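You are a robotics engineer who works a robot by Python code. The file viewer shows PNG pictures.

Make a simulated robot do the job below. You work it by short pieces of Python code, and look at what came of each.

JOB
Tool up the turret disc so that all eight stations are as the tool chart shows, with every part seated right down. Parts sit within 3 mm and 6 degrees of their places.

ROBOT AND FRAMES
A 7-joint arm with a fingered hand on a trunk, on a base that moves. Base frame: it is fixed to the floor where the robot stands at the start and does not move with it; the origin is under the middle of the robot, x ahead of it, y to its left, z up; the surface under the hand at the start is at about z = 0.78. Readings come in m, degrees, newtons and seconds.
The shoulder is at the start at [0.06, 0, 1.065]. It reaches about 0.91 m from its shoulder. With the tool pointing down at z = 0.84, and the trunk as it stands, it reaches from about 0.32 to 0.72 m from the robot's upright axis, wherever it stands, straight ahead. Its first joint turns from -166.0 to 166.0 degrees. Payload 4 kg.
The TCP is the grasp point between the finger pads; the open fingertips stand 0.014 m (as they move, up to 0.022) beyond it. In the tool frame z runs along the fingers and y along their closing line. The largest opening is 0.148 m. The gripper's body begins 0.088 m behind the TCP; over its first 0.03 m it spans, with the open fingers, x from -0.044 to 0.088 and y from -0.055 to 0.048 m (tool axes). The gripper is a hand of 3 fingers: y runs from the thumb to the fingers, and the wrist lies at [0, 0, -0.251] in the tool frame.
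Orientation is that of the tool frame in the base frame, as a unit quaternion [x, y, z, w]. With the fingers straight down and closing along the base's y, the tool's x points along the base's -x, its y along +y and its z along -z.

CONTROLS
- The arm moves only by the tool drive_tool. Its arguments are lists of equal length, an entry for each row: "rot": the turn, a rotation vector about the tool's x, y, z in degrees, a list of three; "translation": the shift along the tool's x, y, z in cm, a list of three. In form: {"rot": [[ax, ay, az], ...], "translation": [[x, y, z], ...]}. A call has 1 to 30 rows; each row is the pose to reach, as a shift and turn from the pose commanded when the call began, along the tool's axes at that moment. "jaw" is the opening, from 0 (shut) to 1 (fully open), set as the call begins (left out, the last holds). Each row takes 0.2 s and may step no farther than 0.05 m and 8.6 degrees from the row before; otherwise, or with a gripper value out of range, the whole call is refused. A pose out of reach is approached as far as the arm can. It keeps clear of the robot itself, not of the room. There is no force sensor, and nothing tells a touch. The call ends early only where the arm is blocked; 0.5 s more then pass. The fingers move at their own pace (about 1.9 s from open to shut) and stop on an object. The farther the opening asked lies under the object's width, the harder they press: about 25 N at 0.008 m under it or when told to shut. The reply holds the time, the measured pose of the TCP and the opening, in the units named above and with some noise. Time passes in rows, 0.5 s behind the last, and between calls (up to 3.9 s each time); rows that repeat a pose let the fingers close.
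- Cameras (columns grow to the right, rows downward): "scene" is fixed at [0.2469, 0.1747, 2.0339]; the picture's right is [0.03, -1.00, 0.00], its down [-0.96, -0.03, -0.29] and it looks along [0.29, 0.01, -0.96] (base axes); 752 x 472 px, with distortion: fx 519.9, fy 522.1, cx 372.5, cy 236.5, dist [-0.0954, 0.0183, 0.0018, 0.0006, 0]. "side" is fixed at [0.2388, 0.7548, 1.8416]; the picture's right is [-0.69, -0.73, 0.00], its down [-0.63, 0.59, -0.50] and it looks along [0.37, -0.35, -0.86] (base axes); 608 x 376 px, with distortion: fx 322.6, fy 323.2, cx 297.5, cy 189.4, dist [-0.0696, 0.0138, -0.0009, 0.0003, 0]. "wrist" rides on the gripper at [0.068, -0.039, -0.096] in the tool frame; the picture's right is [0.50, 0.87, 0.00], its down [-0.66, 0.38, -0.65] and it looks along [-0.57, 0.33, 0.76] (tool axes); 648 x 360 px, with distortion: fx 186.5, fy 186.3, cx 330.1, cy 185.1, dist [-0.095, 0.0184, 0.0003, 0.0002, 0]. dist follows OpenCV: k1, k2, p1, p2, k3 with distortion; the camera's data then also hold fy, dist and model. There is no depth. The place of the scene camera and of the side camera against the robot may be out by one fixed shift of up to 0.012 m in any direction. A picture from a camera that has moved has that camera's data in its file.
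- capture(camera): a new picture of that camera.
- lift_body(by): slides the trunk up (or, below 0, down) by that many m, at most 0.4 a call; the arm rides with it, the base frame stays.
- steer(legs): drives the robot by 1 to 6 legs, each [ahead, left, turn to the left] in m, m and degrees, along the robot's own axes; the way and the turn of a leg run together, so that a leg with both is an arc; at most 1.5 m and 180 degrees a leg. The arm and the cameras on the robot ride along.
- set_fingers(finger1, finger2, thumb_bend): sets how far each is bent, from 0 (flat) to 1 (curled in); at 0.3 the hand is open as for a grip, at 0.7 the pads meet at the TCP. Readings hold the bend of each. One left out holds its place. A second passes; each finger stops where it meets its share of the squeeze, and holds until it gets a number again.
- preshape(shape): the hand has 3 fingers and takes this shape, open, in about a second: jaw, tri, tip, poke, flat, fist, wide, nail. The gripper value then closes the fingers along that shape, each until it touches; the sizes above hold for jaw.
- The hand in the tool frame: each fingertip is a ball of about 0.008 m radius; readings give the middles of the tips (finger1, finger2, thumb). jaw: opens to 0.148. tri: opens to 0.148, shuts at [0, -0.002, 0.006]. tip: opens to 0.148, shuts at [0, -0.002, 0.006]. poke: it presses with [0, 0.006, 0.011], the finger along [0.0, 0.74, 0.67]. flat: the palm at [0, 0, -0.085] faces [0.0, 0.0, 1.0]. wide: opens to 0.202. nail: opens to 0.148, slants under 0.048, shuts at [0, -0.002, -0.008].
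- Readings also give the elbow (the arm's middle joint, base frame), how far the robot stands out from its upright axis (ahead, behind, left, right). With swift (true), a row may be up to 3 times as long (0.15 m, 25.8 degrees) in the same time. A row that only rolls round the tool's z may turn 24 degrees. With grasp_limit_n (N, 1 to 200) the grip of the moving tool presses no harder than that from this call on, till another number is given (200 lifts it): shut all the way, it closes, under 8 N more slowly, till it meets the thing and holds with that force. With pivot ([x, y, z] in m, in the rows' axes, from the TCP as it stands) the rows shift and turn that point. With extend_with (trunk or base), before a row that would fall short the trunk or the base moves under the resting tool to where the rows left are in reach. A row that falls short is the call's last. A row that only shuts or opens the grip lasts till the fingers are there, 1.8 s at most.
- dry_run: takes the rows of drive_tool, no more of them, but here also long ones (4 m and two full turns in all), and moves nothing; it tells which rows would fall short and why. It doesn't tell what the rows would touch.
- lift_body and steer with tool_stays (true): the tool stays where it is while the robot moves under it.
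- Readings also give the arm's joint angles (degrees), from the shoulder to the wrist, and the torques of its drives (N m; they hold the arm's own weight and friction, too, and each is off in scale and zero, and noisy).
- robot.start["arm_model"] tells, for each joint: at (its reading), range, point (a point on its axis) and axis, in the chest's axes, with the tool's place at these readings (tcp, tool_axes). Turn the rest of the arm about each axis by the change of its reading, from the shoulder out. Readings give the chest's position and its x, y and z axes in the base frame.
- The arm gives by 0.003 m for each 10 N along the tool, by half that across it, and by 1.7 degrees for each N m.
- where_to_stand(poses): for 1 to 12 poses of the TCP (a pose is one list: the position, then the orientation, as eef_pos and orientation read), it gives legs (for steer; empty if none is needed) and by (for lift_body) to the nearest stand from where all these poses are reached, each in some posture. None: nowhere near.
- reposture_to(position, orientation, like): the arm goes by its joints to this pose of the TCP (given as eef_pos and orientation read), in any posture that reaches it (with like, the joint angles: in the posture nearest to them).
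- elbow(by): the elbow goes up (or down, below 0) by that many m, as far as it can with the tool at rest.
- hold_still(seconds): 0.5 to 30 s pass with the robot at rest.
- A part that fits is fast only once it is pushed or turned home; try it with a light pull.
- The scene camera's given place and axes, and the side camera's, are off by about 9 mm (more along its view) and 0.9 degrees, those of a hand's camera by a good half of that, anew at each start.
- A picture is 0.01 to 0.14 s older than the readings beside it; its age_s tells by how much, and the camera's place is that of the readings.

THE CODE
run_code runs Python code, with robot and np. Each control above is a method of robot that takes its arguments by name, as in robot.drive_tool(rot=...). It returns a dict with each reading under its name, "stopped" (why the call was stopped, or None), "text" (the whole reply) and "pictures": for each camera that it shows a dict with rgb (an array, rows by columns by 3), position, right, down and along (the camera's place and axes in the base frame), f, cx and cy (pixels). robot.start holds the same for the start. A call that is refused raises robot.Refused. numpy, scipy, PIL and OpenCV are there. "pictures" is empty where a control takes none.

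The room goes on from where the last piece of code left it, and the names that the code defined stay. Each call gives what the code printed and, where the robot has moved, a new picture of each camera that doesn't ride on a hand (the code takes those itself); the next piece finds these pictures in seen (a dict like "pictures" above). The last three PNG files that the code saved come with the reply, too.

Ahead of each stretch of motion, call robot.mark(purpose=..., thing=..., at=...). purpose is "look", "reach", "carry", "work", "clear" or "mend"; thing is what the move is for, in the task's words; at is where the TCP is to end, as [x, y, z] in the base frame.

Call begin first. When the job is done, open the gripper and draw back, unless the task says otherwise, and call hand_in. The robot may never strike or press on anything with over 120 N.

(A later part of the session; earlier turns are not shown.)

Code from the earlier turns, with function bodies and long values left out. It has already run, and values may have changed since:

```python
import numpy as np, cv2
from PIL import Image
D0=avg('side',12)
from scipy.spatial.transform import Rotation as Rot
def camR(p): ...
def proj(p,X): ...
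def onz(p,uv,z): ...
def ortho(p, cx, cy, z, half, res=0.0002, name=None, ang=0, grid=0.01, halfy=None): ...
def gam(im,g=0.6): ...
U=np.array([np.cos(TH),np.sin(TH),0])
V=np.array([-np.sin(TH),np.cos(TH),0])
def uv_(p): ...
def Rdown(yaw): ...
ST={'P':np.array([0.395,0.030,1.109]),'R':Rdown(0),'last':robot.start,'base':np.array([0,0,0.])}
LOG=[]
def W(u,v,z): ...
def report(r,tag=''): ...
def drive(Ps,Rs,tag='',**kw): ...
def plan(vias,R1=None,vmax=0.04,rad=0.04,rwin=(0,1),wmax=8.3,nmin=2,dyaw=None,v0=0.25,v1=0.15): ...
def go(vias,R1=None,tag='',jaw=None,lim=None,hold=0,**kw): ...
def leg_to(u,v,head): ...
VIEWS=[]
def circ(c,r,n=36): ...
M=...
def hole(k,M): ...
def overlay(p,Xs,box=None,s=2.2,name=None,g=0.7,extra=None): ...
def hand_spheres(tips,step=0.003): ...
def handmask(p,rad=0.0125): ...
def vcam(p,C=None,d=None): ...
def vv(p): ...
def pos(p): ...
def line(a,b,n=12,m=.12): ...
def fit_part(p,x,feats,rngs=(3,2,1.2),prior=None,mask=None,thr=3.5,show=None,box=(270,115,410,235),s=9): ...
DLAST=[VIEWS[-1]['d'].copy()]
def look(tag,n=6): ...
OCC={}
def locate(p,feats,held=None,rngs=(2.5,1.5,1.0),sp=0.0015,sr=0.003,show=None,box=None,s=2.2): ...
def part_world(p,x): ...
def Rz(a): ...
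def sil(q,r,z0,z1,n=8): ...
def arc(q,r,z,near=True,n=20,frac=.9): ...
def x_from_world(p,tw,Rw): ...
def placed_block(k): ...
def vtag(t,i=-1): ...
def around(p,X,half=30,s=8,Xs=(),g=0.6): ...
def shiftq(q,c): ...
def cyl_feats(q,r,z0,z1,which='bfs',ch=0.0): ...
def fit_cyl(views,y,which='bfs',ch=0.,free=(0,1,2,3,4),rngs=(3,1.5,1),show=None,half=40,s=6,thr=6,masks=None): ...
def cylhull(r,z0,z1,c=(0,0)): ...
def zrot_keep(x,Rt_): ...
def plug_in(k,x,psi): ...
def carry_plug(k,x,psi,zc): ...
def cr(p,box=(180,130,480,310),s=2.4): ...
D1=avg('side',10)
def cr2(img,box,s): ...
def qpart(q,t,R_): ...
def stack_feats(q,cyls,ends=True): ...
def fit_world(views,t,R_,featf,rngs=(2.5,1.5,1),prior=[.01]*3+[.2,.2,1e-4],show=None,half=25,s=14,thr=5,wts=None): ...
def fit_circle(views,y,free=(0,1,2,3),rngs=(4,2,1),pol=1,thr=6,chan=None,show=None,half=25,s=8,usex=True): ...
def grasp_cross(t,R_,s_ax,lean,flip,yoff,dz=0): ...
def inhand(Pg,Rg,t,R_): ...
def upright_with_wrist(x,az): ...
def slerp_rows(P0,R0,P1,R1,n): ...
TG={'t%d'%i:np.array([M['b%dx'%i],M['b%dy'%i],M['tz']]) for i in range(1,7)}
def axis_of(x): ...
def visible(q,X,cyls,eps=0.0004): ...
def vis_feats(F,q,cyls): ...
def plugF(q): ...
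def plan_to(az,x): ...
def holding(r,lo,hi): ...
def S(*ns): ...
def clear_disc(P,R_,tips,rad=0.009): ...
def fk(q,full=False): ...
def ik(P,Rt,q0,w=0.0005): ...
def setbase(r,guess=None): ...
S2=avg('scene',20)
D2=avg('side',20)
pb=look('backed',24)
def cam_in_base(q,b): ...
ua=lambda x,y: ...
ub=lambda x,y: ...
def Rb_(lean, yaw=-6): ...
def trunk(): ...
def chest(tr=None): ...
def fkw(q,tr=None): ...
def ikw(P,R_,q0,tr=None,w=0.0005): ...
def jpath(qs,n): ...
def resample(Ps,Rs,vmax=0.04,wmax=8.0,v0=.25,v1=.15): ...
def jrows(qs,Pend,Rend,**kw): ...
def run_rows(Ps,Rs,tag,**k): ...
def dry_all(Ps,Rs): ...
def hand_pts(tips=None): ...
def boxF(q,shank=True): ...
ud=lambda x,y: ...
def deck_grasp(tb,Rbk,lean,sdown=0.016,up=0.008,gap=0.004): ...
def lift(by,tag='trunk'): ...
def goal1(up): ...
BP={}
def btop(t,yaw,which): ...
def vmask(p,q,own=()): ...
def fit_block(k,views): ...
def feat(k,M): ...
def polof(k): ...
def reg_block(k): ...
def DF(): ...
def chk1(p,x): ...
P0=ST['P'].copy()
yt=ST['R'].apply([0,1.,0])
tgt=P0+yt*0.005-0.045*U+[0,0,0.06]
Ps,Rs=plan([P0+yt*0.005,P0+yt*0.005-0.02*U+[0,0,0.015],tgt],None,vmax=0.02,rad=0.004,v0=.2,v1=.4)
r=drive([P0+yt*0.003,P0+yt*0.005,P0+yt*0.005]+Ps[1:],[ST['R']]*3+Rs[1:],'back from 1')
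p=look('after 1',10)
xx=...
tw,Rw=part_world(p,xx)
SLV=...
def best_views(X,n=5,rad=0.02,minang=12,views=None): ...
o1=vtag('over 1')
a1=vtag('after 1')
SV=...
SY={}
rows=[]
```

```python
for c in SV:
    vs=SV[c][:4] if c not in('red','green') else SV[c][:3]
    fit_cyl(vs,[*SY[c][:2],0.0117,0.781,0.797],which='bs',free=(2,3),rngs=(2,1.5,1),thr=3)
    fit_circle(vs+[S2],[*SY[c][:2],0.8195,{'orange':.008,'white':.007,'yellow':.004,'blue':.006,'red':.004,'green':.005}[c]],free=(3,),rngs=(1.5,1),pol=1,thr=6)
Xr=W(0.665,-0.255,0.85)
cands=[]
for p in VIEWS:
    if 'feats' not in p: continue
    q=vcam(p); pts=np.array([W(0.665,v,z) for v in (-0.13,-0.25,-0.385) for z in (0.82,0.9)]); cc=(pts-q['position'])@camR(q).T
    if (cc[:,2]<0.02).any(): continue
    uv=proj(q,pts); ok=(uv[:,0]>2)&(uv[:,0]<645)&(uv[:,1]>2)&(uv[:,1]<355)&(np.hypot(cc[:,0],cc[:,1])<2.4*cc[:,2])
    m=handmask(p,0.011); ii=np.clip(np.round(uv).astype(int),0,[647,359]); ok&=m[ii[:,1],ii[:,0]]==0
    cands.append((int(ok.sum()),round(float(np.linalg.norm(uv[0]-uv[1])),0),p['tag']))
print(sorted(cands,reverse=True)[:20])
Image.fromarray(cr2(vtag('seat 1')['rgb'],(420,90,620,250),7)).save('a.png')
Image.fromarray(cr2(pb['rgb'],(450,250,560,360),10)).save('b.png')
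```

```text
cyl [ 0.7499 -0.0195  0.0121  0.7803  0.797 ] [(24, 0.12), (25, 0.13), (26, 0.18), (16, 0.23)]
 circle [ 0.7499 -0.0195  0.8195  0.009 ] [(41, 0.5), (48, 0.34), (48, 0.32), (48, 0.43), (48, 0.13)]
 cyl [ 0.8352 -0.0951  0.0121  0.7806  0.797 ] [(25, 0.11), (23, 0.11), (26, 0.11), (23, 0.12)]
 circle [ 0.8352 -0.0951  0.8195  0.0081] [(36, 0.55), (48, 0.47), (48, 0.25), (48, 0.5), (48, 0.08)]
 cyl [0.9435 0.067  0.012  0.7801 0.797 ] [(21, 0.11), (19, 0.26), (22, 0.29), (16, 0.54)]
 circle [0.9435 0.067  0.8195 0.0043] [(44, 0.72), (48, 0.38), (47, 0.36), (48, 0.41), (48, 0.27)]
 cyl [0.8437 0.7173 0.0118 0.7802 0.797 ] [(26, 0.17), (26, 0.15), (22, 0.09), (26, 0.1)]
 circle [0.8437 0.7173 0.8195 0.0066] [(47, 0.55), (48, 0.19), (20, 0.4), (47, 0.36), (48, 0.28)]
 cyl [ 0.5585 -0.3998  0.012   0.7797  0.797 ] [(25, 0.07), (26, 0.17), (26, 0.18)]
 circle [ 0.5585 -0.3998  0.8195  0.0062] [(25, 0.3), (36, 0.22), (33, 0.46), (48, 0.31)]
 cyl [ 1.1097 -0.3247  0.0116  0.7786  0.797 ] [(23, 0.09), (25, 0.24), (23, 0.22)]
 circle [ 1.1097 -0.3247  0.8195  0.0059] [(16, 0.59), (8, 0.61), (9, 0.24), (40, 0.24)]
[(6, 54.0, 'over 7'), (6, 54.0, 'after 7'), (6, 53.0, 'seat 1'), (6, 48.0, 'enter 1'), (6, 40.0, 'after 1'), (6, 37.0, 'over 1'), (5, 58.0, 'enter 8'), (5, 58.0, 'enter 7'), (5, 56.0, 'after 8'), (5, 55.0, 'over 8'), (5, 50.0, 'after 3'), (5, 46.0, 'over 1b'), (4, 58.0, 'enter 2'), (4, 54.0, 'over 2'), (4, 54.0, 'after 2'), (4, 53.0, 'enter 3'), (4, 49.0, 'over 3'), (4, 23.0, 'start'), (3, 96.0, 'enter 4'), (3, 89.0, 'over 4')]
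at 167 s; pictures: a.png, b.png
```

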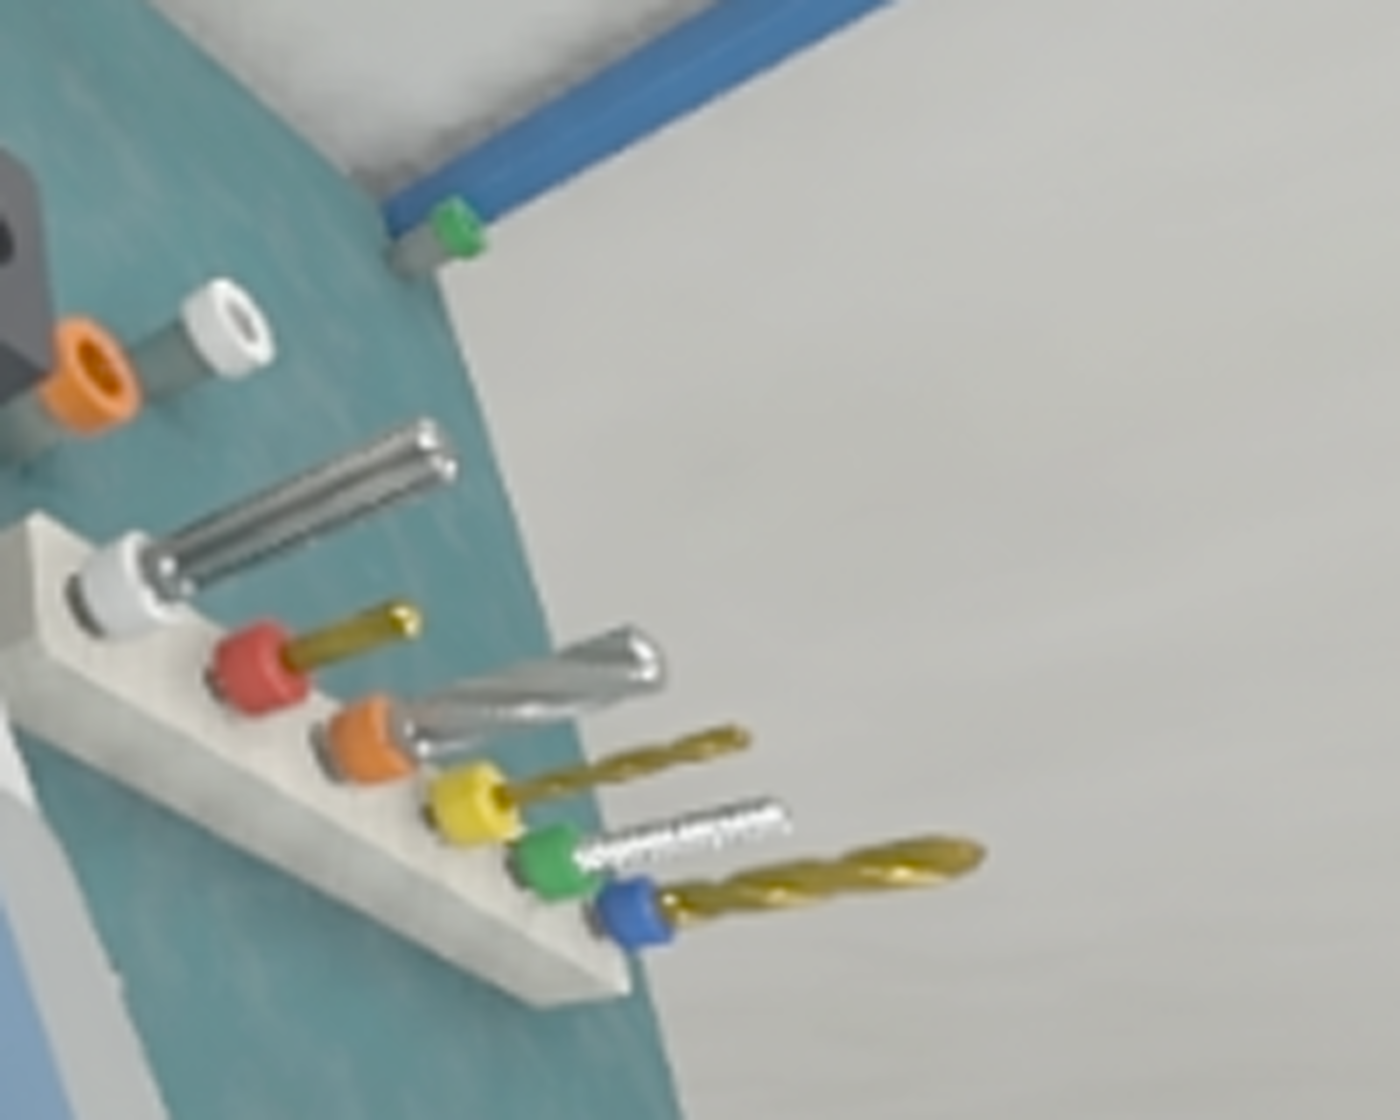

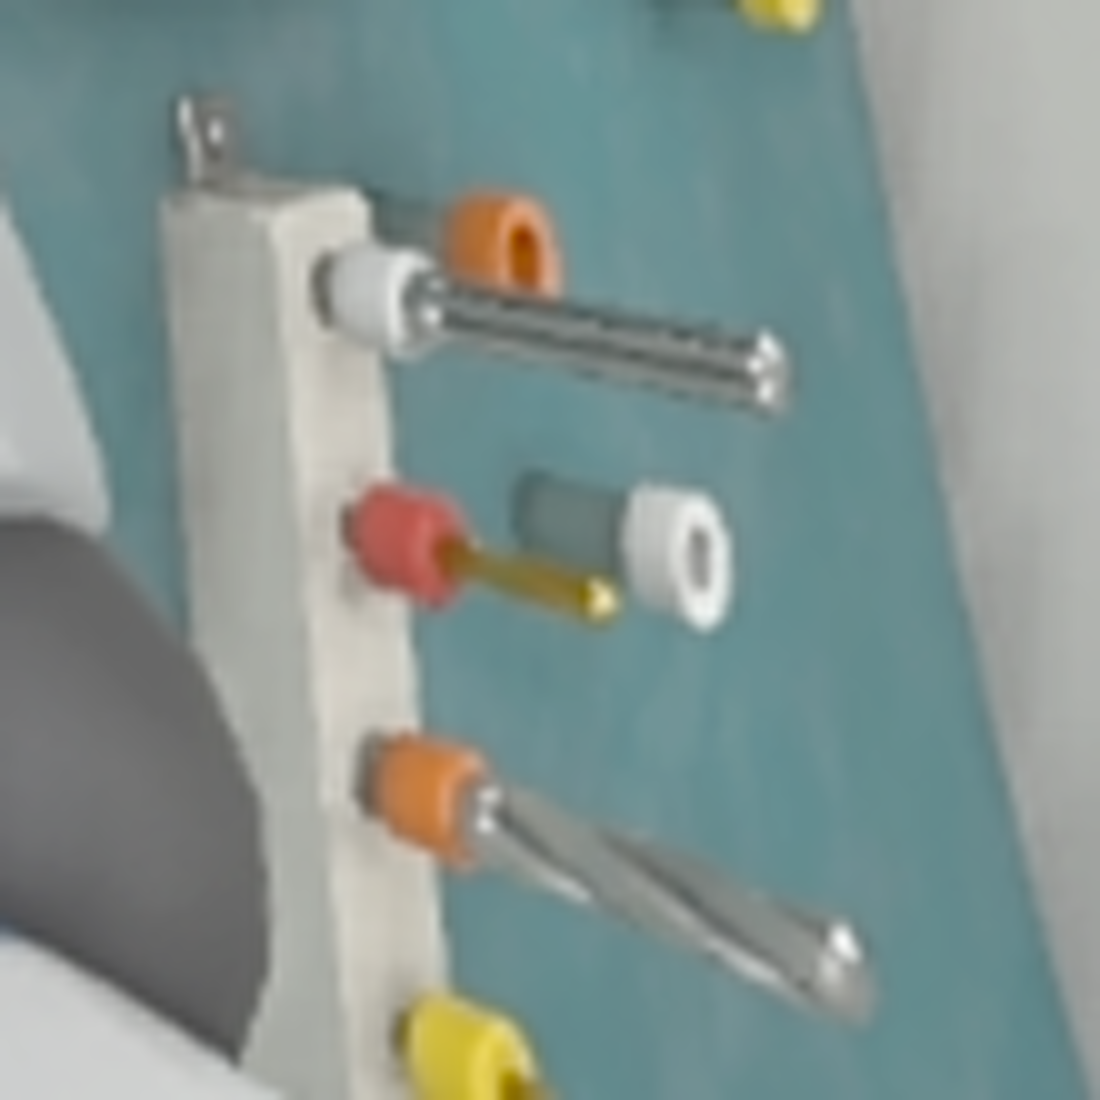

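```python
TV=[vtag('seat 1'),a1,o1,vtag('after 7'),vtag('after 3'),vtag('over 4')]
order=['white','red','orange','yellow','green','blue']
c0={'white':(290,930),'red':(405,915),'orange':(527,905),'yellow':(646,895),'green':(762,888),'blue':(878,878)}
TY={}; rows=[]
for c in order:
    px=(np.array(c0[c])+.5)/5.5-.5+[400,40]; X=onz(vcam(S2),px[None],0.822)[0]
    vs=[p for p in TV if handmask(p,0.011)[tuple(np.clip(np.round(proj(vcam(p),X)[0]).astype(int),0,[647,359])[::-1])]==0]
    y=fit_cyl(vs+[S2],[X[0],X[1],0.011,0.814,0.828],which='bs',free=(0,1,2,3),rngs=(2.5,1.5,1),thr=8)
    y=fit_cyl(vs+[S2],y,which='bfs',rngs=(1.5,1),thr=8); TY[c]=y; print(c,np.round(uv_(np.r_[y[:2],0]),4))
    ims=[around(p,[y[0],y[1],0.822],12,8,[cyl_feats(shiftq(vcam(p),y),*y[2:],'bfs',0)[0]+[y[0],y[1],0]]) for p in vs+[S2]]
    while len(ims)<7: ims.append(ims[0]*0)
    rows.append(np.hstack(ims))
Image.fromarray(np.vstack(rows)).save('a.png')
tips_px={'white':(447,447),'red':(418,615),'orange':(660,652),'yellow':(750,737),'green':(788,812),'blue':(985,852)}
TZ={}
for c in order:
    q=vcam(vtag('seat 1')); px=(np.array(tips_px[c])+.5)/7-.5+[420,90]; zs=np.linspace(0.83,0.95,241); d=np.linalg.norm(proj(q,np.c_[np.tile(TY[c][:2],(241,1)),zs])-px,axis=1)
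    TZ[c]=zs[d.argmin()]; print(c,'tip z',round(TZ[c],4),'miss px',round(d.min(),2))
```

```text
cyl [ 0.6751 -0.0292  0.0091  0.807   0.828 ] [(16, 0.22), (2, 0.28), (17, 0.22), (7, 0.86), (7, 0.69), (16, 0.29), (12, 0.31)]
 cyl [ 0.6756 -0.0294  0.0088  0.8063  0.8271] [(29, 0.2), (15, 0.43), (31, 0.24), (5, 0.89), (17, 0.44), (24, 0.34), (26, 0.34)]
white [ 0.6668 -0.1126  0.    ]
 cyl [ 0.6815 -0.0821  0.012   0.8131  0.828 ] [(18, 0.3), (26, 0.38), (13, 0.23), (23, 0.27), (19, 0.16), (26, 0.09)]
 cyl [ 0.6814 -0.082   0.0119  0.8131  0.8257] [(33, 0.2), (45, 0.25), (23, 0.21), (35, 0.22), (28, 0.26), (41, 0.11)]
red [ 0.666  -0.1656  0.    ]
 cyl [ 0.6874 -0.1361  0.0116  0.8142  0.828 ] [(25, 0.18), (6, 0.15), (18, 0.15), (13, 0.34), (13, 0.12), (15, 0.23), (26, 0.07)]
 cyl [ 0.6874 -0.1361  0.0116  0.8143  0.827 ] [(41, 0.12), (22, 0.1), (36, 0.15), (22, 0.4), (27, 0.21), (23, 0.32), (43, 0.1)]
orange [ 0.6653 -0.22    0.    ]
 cyl [ 0.6944 -0.1916  0.0115  0.8126  0.828 ] [(19, 0.25), (26, 0.21), (25, 0.21), (16, 0.49), (16, 0.3), (10, 0.11), (25, 0.11)]
 cyl [ 0.694  -0.1909  0.0113  0.813   0.828 ] [(38, 0.24), (44, 0.22), (43, 0.14), (30, 0.37), (29, 0.22), (14, 0.12), (40, 0.15)]
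yellow [ 0.6651 -0.2752  0.    ]
 cyl [ 0.7008 -0.2456  0.0113  0.8137  0.828 ] [(17, 0.17), (20, 0.33), (20, 0.15), (20, 0.32), (14, 0.1), (4, 0.49), (26, 0.12)]
 cyl [ 0.701  -0.2459  0.0113  0.8136  0.8277] [(29, 0.14), (31, 0.28), (32, 0.15), (34, 0.25), (20, 0.15), (3, 0.19), (41, 0.11)]
green [ 0.6652 -0.3306  0.    ]
 cyl [ 0.7072 -0.3001  0.0109  0.8139  0.828 ] [(21, 0.2), (19, 0.13), (18, 0.12), (22, 0.12), (9, 0.15), (26, 0.1)]
 cyl [ 0.7075 -0.3004  0.011   0.8138  0.8278] [(40, 0.2), (31, 0.23), (25, 0.1), (40, 0.23), (13, 0.19), (40, 0.09)]
blue [ 0.6649 -0.3855  0.    ]
white tip z 0.894 miss px 0.05
red tip z 0.86 miss px 0.71
orange tip z 0.8905 miss px 0.07
yellow tip z 0.8895 miss px 0.54
green tip z 0.88 miss px 0.13
blue tip z 0.9065 miss px 0.38
at 167 s; pictures: a.png
```

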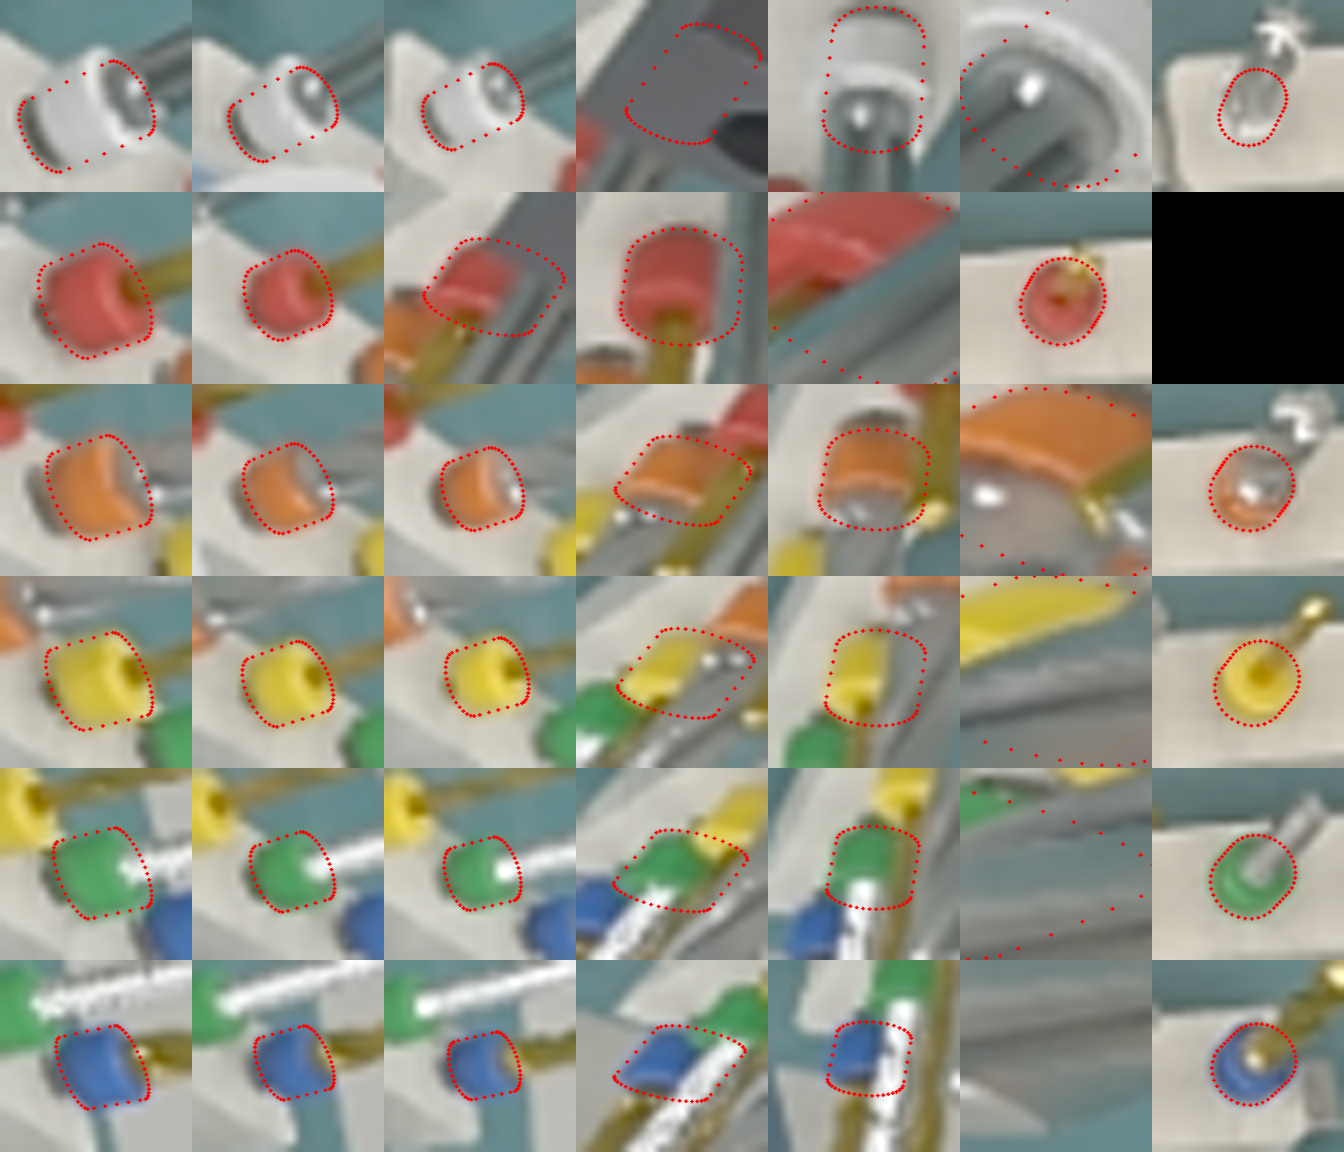

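```python
for i,l in enumerate(LOG):
    r=l['r']
    if 75<r['time']<122 or i<8: print(i,l['tag'],r['time'],r['opening'],r.get('shape'),r.get('bend'),np.round(np.array(r['fingertips'])*1000,1).tolist(),np.round(l['P'][2],4))
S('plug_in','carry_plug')
```

```text
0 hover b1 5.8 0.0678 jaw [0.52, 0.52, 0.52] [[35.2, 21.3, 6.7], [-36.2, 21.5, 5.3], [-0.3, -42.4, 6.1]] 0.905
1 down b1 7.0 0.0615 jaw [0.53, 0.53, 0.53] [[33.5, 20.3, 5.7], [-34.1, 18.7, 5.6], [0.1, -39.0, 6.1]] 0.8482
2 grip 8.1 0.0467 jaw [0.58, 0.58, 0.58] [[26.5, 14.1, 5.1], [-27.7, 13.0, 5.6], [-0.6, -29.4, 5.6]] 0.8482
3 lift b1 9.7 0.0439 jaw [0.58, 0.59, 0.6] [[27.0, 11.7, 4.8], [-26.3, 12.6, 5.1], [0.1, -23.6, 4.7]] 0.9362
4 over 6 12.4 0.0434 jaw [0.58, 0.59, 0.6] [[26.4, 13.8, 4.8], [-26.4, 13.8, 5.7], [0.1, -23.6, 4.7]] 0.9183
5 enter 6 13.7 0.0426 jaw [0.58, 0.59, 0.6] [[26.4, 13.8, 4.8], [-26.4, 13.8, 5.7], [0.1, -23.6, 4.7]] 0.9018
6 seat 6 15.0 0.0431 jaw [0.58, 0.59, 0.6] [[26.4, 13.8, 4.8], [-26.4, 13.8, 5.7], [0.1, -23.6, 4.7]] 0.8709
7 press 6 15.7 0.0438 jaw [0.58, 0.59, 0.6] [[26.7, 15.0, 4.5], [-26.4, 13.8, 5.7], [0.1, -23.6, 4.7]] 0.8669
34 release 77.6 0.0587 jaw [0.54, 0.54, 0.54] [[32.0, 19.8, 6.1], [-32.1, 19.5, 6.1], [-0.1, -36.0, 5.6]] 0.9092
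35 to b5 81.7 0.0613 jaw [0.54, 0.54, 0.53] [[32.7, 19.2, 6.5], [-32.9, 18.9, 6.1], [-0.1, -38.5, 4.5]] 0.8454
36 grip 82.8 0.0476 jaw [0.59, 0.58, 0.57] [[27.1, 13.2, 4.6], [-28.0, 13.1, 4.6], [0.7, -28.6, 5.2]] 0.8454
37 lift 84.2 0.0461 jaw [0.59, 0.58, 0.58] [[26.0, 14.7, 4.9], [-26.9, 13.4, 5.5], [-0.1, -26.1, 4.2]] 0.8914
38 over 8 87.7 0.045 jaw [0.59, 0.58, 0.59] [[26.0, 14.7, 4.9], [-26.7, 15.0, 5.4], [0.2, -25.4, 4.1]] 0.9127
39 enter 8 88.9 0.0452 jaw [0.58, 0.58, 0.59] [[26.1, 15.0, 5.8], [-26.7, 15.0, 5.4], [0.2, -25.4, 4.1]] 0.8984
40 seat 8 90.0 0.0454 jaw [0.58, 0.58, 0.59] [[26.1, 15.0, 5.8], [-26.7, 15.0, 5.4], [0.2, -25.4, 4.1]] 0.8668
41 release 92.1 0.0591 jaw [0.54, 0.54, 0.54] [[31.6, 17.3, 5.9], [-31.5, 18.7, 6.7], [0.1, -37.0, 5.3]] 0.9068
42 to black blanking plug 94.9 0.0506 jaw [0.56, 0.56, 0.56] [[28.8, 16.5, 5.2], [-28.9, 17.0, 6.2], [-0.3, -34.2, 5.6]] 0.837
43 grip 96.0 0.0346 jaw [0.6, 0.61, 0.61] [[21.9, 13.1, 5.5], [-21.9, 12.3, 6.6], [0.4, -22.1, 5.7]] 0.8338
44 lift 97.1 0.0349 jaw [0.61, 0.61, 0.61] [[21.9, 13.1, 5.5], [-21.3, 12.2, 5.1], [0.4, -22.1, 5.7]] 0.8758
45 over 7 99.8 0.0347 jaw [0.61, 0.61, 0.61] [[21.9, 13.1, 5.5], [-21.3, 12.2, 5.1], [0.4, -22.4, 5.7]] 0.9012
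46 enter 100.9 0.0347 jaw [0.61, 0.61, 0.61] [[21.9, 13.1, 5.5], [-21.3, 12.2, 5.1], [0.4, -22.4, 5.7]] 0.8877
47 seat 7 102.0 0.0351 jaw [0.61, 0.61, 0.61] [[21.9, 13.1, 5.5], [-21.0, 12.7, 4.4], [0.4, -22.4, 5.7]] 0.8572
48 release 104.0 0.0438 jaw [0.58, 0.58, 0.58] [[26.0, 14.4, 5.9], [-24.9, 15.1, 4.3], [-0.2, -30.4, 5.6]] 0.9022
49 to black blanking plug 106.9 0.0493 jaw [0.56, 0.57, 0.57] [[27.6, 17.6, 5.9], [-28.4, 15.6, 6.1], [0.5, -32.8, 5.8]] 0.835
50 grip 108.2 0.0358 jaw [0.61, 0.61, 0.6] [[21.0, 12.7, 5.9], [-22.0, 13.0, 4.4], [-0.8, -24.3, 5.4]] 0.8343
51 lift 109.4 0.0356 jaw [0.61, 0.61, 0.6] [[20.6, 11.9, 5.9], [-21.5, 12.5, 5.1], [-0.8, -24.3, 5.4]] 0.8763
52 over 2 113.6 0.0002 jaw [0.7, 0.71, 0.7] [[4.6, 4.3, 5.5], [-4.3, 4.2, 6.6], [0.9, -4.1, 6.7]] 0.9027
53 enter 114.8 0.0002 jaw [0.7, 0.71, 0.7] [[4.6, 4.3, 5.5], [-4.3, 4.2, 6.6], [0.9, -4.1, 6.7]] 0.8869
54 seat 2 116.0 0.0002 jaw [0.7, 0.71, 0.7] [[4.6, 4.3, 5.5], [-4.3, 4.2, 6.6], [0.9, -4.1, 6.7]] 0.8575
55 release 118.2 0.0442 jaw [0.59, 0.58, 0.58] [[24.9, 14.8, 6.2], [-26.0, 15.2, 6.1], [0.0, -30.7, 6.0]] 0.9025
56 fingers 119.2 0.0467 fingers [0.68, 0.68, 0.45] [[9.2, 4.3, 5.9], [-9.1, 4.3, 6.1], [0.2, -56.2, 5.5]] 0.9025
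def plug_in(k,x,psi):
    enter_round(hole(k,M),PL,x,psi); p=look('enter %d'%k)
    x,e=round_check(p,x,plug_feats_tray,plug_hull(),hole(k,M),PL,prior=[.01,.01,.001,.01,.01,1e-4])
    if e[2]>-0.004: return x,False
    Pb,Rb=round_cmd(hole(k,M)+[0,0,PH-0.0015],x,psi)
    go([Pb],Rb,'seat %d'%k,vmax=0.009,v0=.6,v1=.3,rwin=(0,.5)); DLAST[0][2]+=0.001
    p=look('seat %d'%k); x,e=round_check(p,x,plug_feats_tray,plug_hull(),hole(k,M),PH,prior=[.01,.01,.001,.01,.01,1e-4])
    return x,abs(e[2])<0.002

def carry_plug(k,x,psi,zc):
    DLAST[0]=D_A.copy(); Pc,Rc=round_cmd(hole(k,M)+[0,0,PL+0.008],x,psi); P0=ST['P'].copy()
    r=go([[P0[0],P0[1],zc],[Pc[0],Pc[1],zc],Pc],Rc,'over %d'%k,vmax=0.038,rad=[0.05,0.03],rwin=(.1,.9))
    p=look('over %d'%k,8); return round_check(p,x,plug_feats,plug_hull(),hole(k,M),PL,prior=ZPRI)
at 167 s; pictures: none, as the robot has not moved
```

```python
D1['cam']='side'; D1['d']=np.zeros(6); D0['cam']='side'; D0['d']=np.zeros(6)
q=cam_in_base(vcam(D0),np.array([0,0,0.])); q['rgb']=gam(D0['rgb'])
ims=[ortho(q,0.15,0.15,z,0.25,res=0.0008,grid=0.05) for z in (0.06,0.2)]
Image.fromarray(np.hstack(ims)).save('a.png')
locate(pb,DF()[:2]+['k3','k4','k5','k6','k8','t1','t2','t3','t4'],rngs=(3,1.5,1),sp=0.004,sr=0.006)
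leg=[line(W(u,v,0),W(u,v,0.75),16,0)[0] for u,v in[(0.465,0.707),(0.50,0.707),(0.465,0.743)]]
a=overlay(vv(pb),leg,box=(290,0,420,140),s=6); b=overlay(vv(D2),leg,box=(230,306,330,376),s=6)
Image.fromarray(np.hstack([a,np.vstack([b,b*0])])).save('b.png')
```

```text
hand off mm [ 1.49 -3.29  2.33] deg [-0.02  0.15  0.11] n 358 med 0.18 sd [0.72 0.92 0.71] [0.06 0.07 0.11]
at 167 s; pictures: a.png, b.png
```

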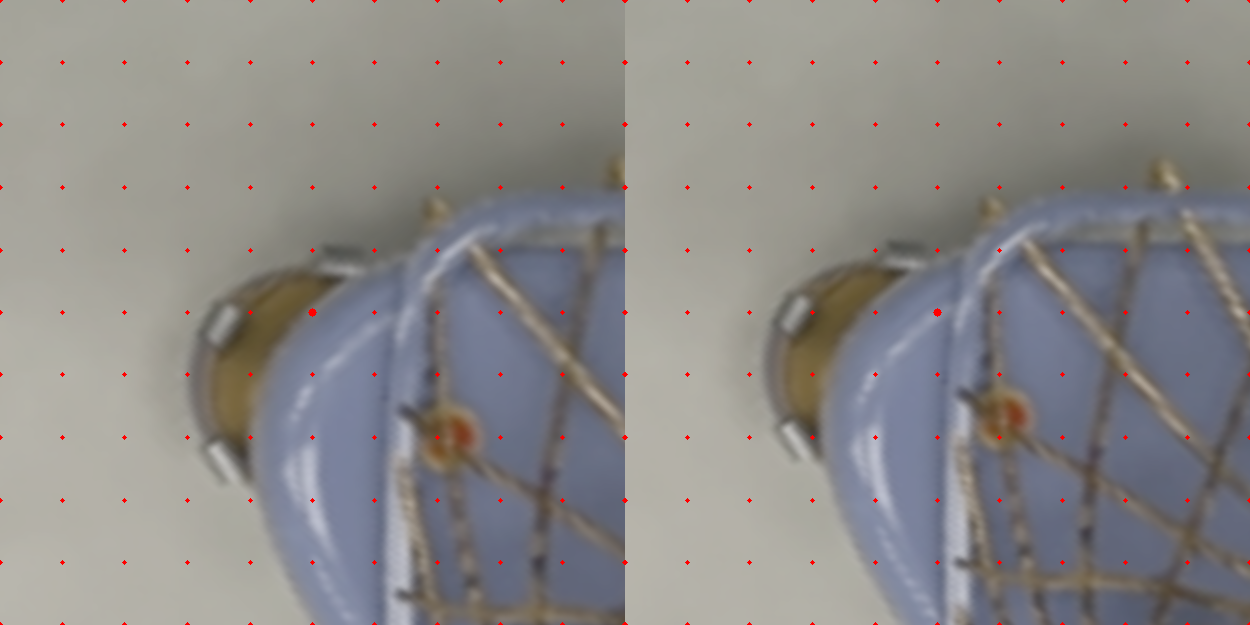

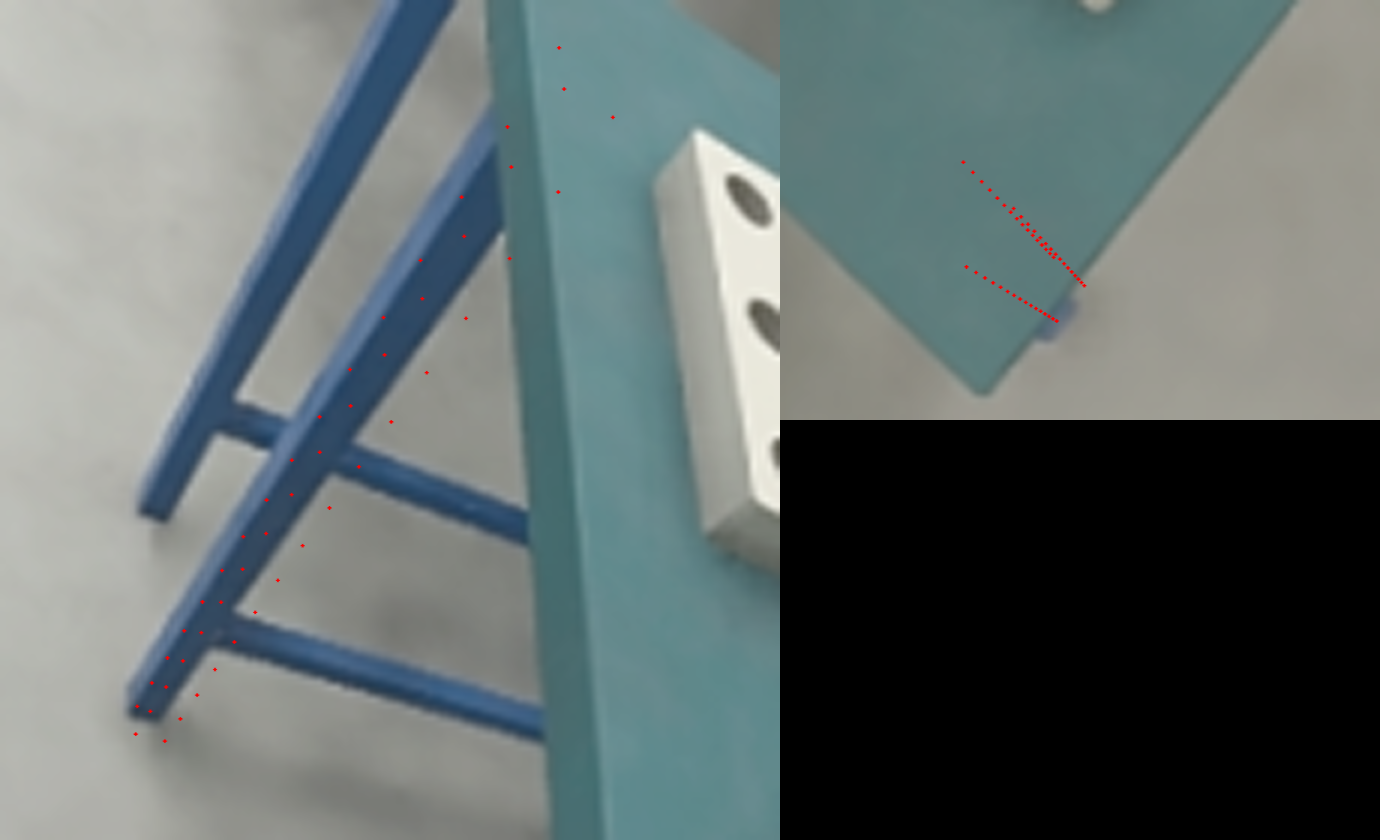

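```python
TABLE=0.780
SPOS={c:np.r_[SY[c][:2],0.8195] for c in SY}       # top centres of the sleeves
TV_={'white':-0.1105,'red':-0.1655,'orange':-0.2205,'yellow':-0.2755,'green':-0.3305,'blue':-0.3855}
TPOS={c:W(0.6655,TV_[c],0.8277) for c in TV_}      # top centres of the collars
TLEN={c:TZ[c]-0.8277 for c in TZ}; TR={'white':.0075,'red':.004,'orange':.008,'yellow':.003,'green':.005,'blue':.006}
STN={'red':1,'blue':3,'yellow':4,'white':5,'green':6,'orange':8}
def dbox(X,lo,hi):
    q=np.maximum(np.array(lo)-X,X-np.array(hi)); return np.linalg.norm(np.maximum(q,0),axis=1)+np.minimum(q.max(1),0)
def dcyl(X,c,r,z0,z1):
    q=np.c_[np.linalg.norm(X[:,:2]-np.array(c)[:2],axis=1)-r,np.maximum(z0-X[:,2],X[:,2]-z1)]; return np.linalg.norm(np.maximum(q,0),axis=1)+np.minimum(q.max(1),0)
def scene_d(X,skip=()):
    Y=np.c_[X@U,X@V,X[:,2]]; D={}
    D['table']=dbox(Y,[.418,-.513,.74],[1.118,.78,TABLE]); D['tray']=dbox(Y,[.48,.37,.7],[.73,.62,.81]); D['wall']=1.13-Y[:,0]
    D['rack']=dbox(Y,[.645,-.41,.7],[.686,-.086,.809]); D['post']=dbox(Y,[1.082,-.48,.7],[1.115,-.448,2]); D['postL']=dbox(Y,[1.08,.72,.7],[1.118,.77,2])
    a=((.835+.566*(Y[:,2]-.78))-Y[:,0])*.87; b=(Y[:,0]-(1.135-.566*(Y[:,2]-.78)))*.87
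    q=np.c_[np.maximum(np.maximum(a,b),Y[:,2]-1.045),np.maximum(.013-Y[:,1],Y[:,1]-.434)]; D['chart']=np.linalg.norm(np.maximum(q,0),axis=1)+np.minimum(q.max(1),0)
    c=[M['dx'],M['dy']]; D['disc']=dcyl(X,c,0.158,.7,M['dz']); D['hub']=dcyl(X,c,0.097,.7,0.860)
    for k in BP: D['B%d'%k]=dbox(Rz(-BP[k][1]).apply(X-BP[k][0]),[-.027,-.022,-.034],[.027,.022,0])
    for k in (2,7): D['P%d'%k]=dcyl(X,hole(k,M),.02,.8,M['dz']+.018)
    for c,t in SPOS.items(): D['s'+c]=dcyl(X,t,.016,t[2]-.04,t[2])
    for c,t in TPOS.items(): D['t'+c]=np.minimum(dcyl(X,t,.012,t[2]-.03,t[2]),dcyl(X,t,TR[c],t[2],t[2]+TLEN[c]))
    return {k:v for k,v in D.items() if k not in skip}
def tips_for(op): r_=op/2+0.008; return [[r_*np.cos(np.radians(a)),r_*np.sin(np.radians(a)),0.006] for a in(30,150,270)]
def hand_model(tips):
    C=hand_spheres(tips); R_=np.interp(C[:,2],[-0.085,-0.04,-0.009,0.006],[0.013,0.012,0.010,0.008])
    B=[];Rb=[]
    for z,r_ in((-0.10,0.043),(-0.12,0.043),(-0.15,0.036),(-0.18,0.03),(-0.22,0.035),(-0.26,0.04)):
        B+=list(circ([0,0,z],r_,16)[0]); Rb+=[0.012]*16
    for s_ in (0.06,0.08):
        for z in (-0.103,-0.12): B.append([s_*.876,-s_*.483,z]); Rb.append(0.02)
    return np.vstack([C,B]),np.r_[R_,Rb]
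def path_clear(Ps,Rs,tips,held=None,skip=(),top=4,sub=3):
    C,Rr=hand_model(tips)
    if held is not None: C=np.vstack([C,held]); Rr=np.r_[Rr,np.zeros(len(held))]
    best={}; prev=(ST['P'],ST['R'])
    for i,(P_,R_) in enumerate(zip(Ps,Rs)):
        for f in np.arange(1,sub+1)/sub:
            Pq=prev[0]+(P_-prev[0])*f; Rq=Rot.from_rotvec((R_*prev[1].inv()).as_rotvec()*f)*prev[1]
            for k,v in scene_d(Pq+Rq.apply(C),skip).items():
                j=(v-Rr).argmin(); d=(v-Rr)[j]
                if k not in best or d<best[k][0]: best[k]=(d,i,j>=len(C)-(0 if held is None else len(held)))
        prev=(P_,R_)
    o=sorted(best.items(),key=lambda a:a[1][0])[:top]; print('  clear mm',[(k,round(v[0]*1000,1),'row %d'%v[1],'part' if v[2] else 'hand') for k,v in o]); return o[0][1][0]
def base_after(leg,f=1.,b=None):
    b=ST['base'] if b is None else b; th=np.radians(leg[2])*f; k=1 if abs(th)<1e-6 else np.sin(th/2)/(th/2)
    return np.r_[b[:2]+Rz(b[2]+np.degrees(th/2)).apply([leg[0]*f*k,leg[1]*f*k,0])[:2],b[2]+np.degrees(th)]
def carry_pose(P_,R_,b0,b1):
    Rr=Rz(b1[2]-b0[2]); return Rr.apply(P_-np.r_[b0[:2],0])+np.r_[b1[:2],0],Rr*R_
legB=leg_to(0.27,0.38,7.1+6); bB=base_after(legB); print(legB,bB)
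PSI_B=-150
Pw,Rw_=SPOS['blue']+[0,0,0.06],Rdown(M['dth']+PSI_B)
Pn,Rn=carry_pose(Pw,Rw_,bB,ST['base']); print(uv_(Pn))
q0=np.array(ST['last']['joint angles']); qn,e_=ikw(Pn,Rn,[-15,68,0,35,0,75,80]); print(np.round(qn),e_)
Ps,Rs,Q=jrows([q0,[15,44,8,88,-10,25,85],qn],Pn,Rn,vmax=0.045,wmax=8.2)
print(len(Ps),dry_all(Ps,Rs)); print(np.round([uv_(p_) for p_ in Ps[::2]],3))
path_clear(Ps,Rs,tips_for(0.046))
sw=[carry_pose(Pn,Rn,ST['base'],base_after(legB,f)) for f in np.linspace(0,1,12)]
_=ST['P'],ST['R']; ST['P'],ST['R']=Pn,Rn; path_clear([a for a,b in sw],[b for a,b in sw],tips_for(0.046)); ST['P'],ST['R']=_
```

```text
[0.4927893284000107, 0.057729132049848364, 6.12706705289543] [ 0.221   0.4105 13.1   ]
[0.4575 0.4534 0.8795]
[-14.  63.  -0.  44.   0.  73.  80.] 2.668489920079054e-06
15 every row is in reach
[[0.478 0.107 0.924]
 [0.469 0.113 0.884]
 [0.46  0.139 0.857]
 [0.459 0.205 0.868]
 [0.464 0.289 0.88 ]
 [0.465 0.37  0.88 ]
 [0.461 0.426 0.879]
 [0.457 0.453 0.88 ]]
  clear mm [('disc', np.float64(17.5), 'row 5', 'hand'), ('B1', np.float64(23.0), 'row 6', 'hand'), ('B8', np.float64(37.7), 'row 7', 'hand'), ('table', np.float64(49.2), 'row 4', 'hand')]
  clear mm [('sblue', np.float64(46.0), 'row 11', 'hand'), ('tray', np.float64(55.5), 'row 0', 'hand'), ('table', np.float64(85.5), 'row 9', 'hand'), ('postL', np.float64(101.0), 'row 11', 'hand')]
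at 167 s; pictures: scene, side
```

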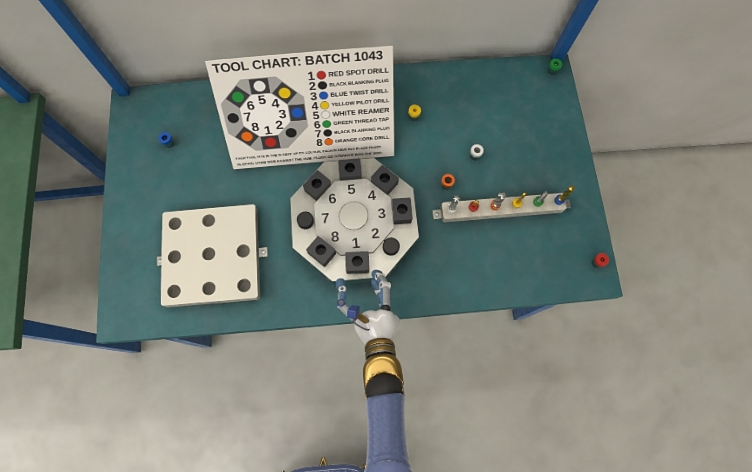

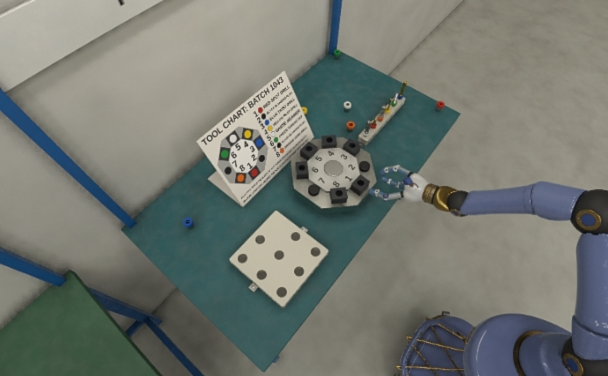

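```python
Ps,Rs,Q=jrows([q0,[17,35,8,92,-8,22,86],qn],Pn,Rn,vmax=0.042,wmax=7.5)
t=dry_all(Ps,Rs); print(len(Ps),t); print(np.round([uv_(p_) for p_ in Ps[::2]],3))
c_=path_clear(Ps,Rs,tips_for(0.046))
if t.startswith('every') and c_>0.035:
    robot.mark(purpose='reach',thing='blue sleeve',at=(SPOS['blue']+[0,0,0.0015]).tolist())
    r=drive(Ps,Rs,'to blue',jaw=0.044/0.148,grasp_limit_n=15); print(r['shape'],r['fingertips'])
    if not r['stopped'] and r['joint angles'][5]>40:
        r=robot.steer(legs=[legB]); setbase(r); report(r,'stand B')
        DLAST[0]=np.zeros(6); p=look('hover blue',8)
        overlay(vv(p),[circ(SPOS['blue'],0.0156)[0]]+[feat(k,M)[0] for k in TG],s=2.2,name='a.png')
```

```text
15 every row is in reach
[[0.479 0.105 0.934]
 [0.473 0.103 0.933]
 [0.466 0.139 0.936]
 [0.464 0.217 0.948]
 [0.469 0.3   0.939]
 [0.469 0.377 0.915]
 [0.463 0.429 0.892]
 [0.457 0.453 0.88 ]]
  clear mm [('B1', np.float64(47.0), 'row 0', 'hand'), ('tray', np.float64(55.5), 'row 14', 'hand'), ('disc', np.float64(61.1), 'row 0', 'hand'), ('B8', np.float64(80.2), 'row 7', 'hand')]
to blue t 170.0 pos [0.4    0.5048 0.8785] err mm [ 2.1 -1.6 -1. ] deg [-0.17  0.19 -0.18] open 0.0441 stopped None
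   q [-7.0, 64.1, 20.1, 43.6, -18.8, 74.8, 87.6] tq [0.65, -21.55, 1.23, -5.28, -0.01, -0.15, 0.09] trunk [-0.501, 0.089]
jaw [[0.0258, 0.0155, 0.0059], [-0.0261, 0.0148, 0.0061], [-0.0001, -0.0299, 0.0063]]
 base [ 0.2193  0.41   12.8439] uv [0.268 0.38 ] read [0.2178, 0.4095, 12.9] [0.2208, 0.4104, 1.0651] [0.748, 0.327, 0.328, 0.327]
stand B t 174.4 pos [0.8453 0.7123 0.8778] err mm [ 1.9 -1.7 -1.7] deg [-0.22  0.29 -0.32] open 0.0441 stopped None
   q [-6.9, 64.1, 20.2, 43.8, -18.8, 74.7, 87.6] tq [0.47, -21.55, 1.3, -5.29, -0.04, -0.2, 0.08] trunk [-0.501, 0.089]
at 174 s; pictures: scene, side, a.png
```

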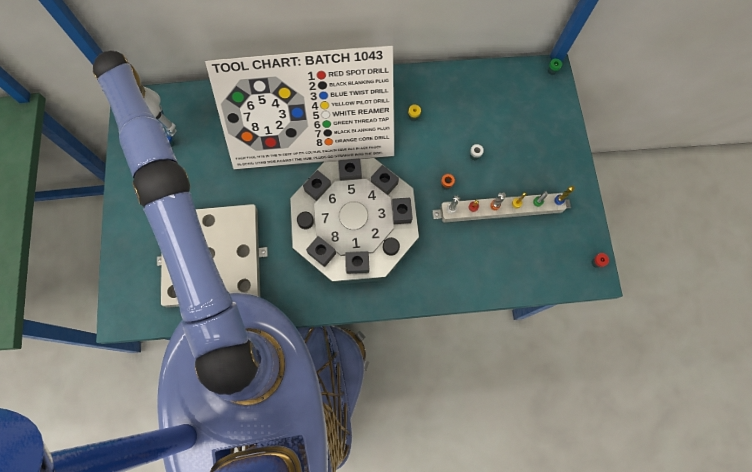

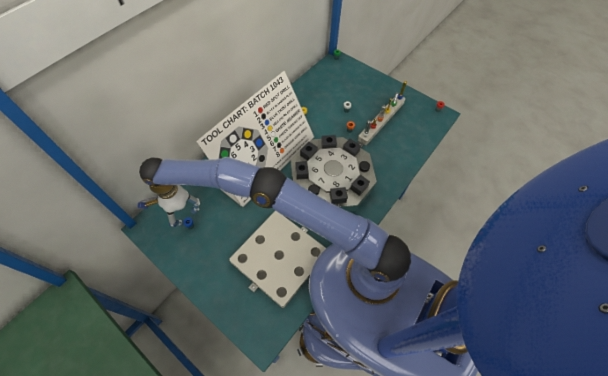

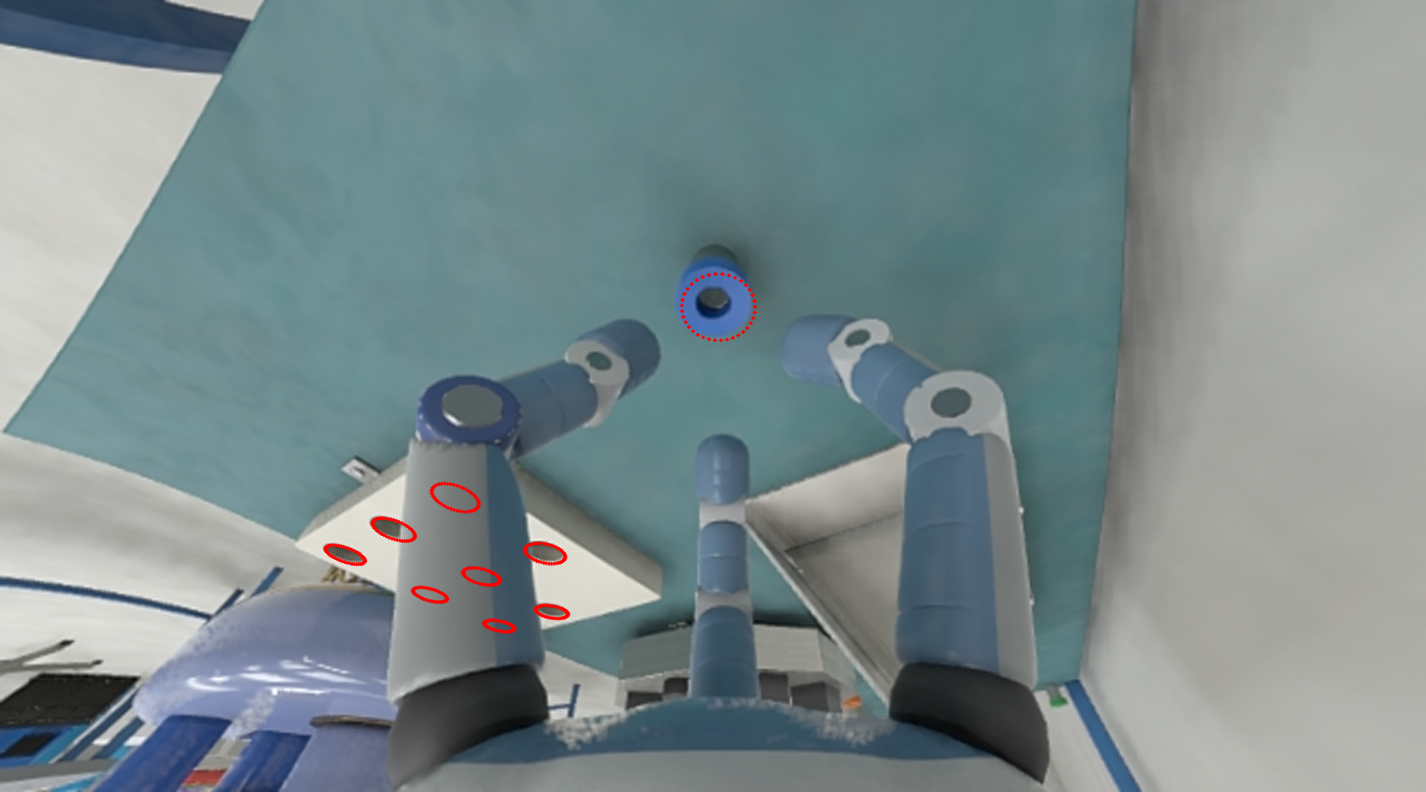

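```python
SH=0.0118; SL=0.0396; SR=0.0157; SRB=0.012
RB={'orange':.0086,'white':.0076,'yellow':.0036,'blue':.0066,'red':.0046,'green':.0056}
SCYL=[(SR,-SH,0),(SRB,-SL,-SH)]
def slvF(c,body=True):
    def F_(q):
        F={'far':(*arc(q,SR-0.0001,-0.0003,False,26,.95),0),'bot':(*arc(q,SR,-SH+0.0002,True,20,.95),0),'bore':(*circ([0,0,0],RB[c],28),0),'near':(*arc(q,SR-0.0002,-0.0002,True,14,.85),0)}
        for i,s_ in enumerate(sil(q,SR,-SH,0,4)): F['s%d'%i]=(*s_,0)
        if body:
            F['end']=(*arc(q,SRB-0.0001,-SL+0.0003,True,18,.95),0)
            for i,s_ in enumerate(sil(q,SRB,-SL,-SH,10)): F['t%d'%i]=(*s_,0)
        return vis_feats(F,q,SCYL)
    return F_
def slv_hull(): return [cylhull(0.0162,0,-SH),cylhull(0.0125,-SH,-SL)]
def find_up(p,c,tw,feats,show='a.png',rngs=(5,2.5,1.2),s=9,box=(270,105,400,225),zp=0.0015):
    x=x_from_world(p,tw,zrot_keep(np.zeros(6),pos(p)[1]))
    return fit_part(p,x,feats,rngs,prior=[.006,.006,zp,.004,.004,1e-4],mask=handmask(p,0.01),show=show,box=box,s=s)
x=find_up(p,'blue',SPOS['blue'],slvF('blue'),show='b.png')
tw,Rw=part_world(p,x); print(tw-SPOS['blue'])
DEP=0.0048   # tip centres this far under the top
Pg=tw+[0,0,0.006-DEP]
r=go([Pg+[0,0,0.025],Pg],None,'down blue',vmax=0.02,rad=0.01)
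p=look('pre blue',8); x=find_up(p,'blue',tw,slvF('blue'))
```

```text
in hand mm [ 4.1  -5.84 57.55] deg [-0.05 -0.17  0.  ] n 105 med 0.11 sd [0.23 0.13 0.5 ] [0.19 0.19 0.01]
[-0.0005  0.0038  0.0025]
down blue t 175.7 pos [0.8442 0.7179 0.8216] err mm [ 1.  -3.2 -1.6] deg [-0.22  0.29 -0.32] open 0.0441 stopped None
   q [-7.9, 68.9, 18.9, 44.1, -19.0, 69.5, 88.3] tq [0.53, -22.09, 1.3, -5.19, -0.04, -0.18, 0.06] trunk [-0.501, 0.089]
 in hand mm [0.21 0.38 1.7 ] deg [-0.22 -0.12  0.  ] n 99 med 0.16 sd [0.2  0.13 0.3 ] [0.18 0.19 0.01]
at 176 s; pictures: scene, side, b.png, a.png
```

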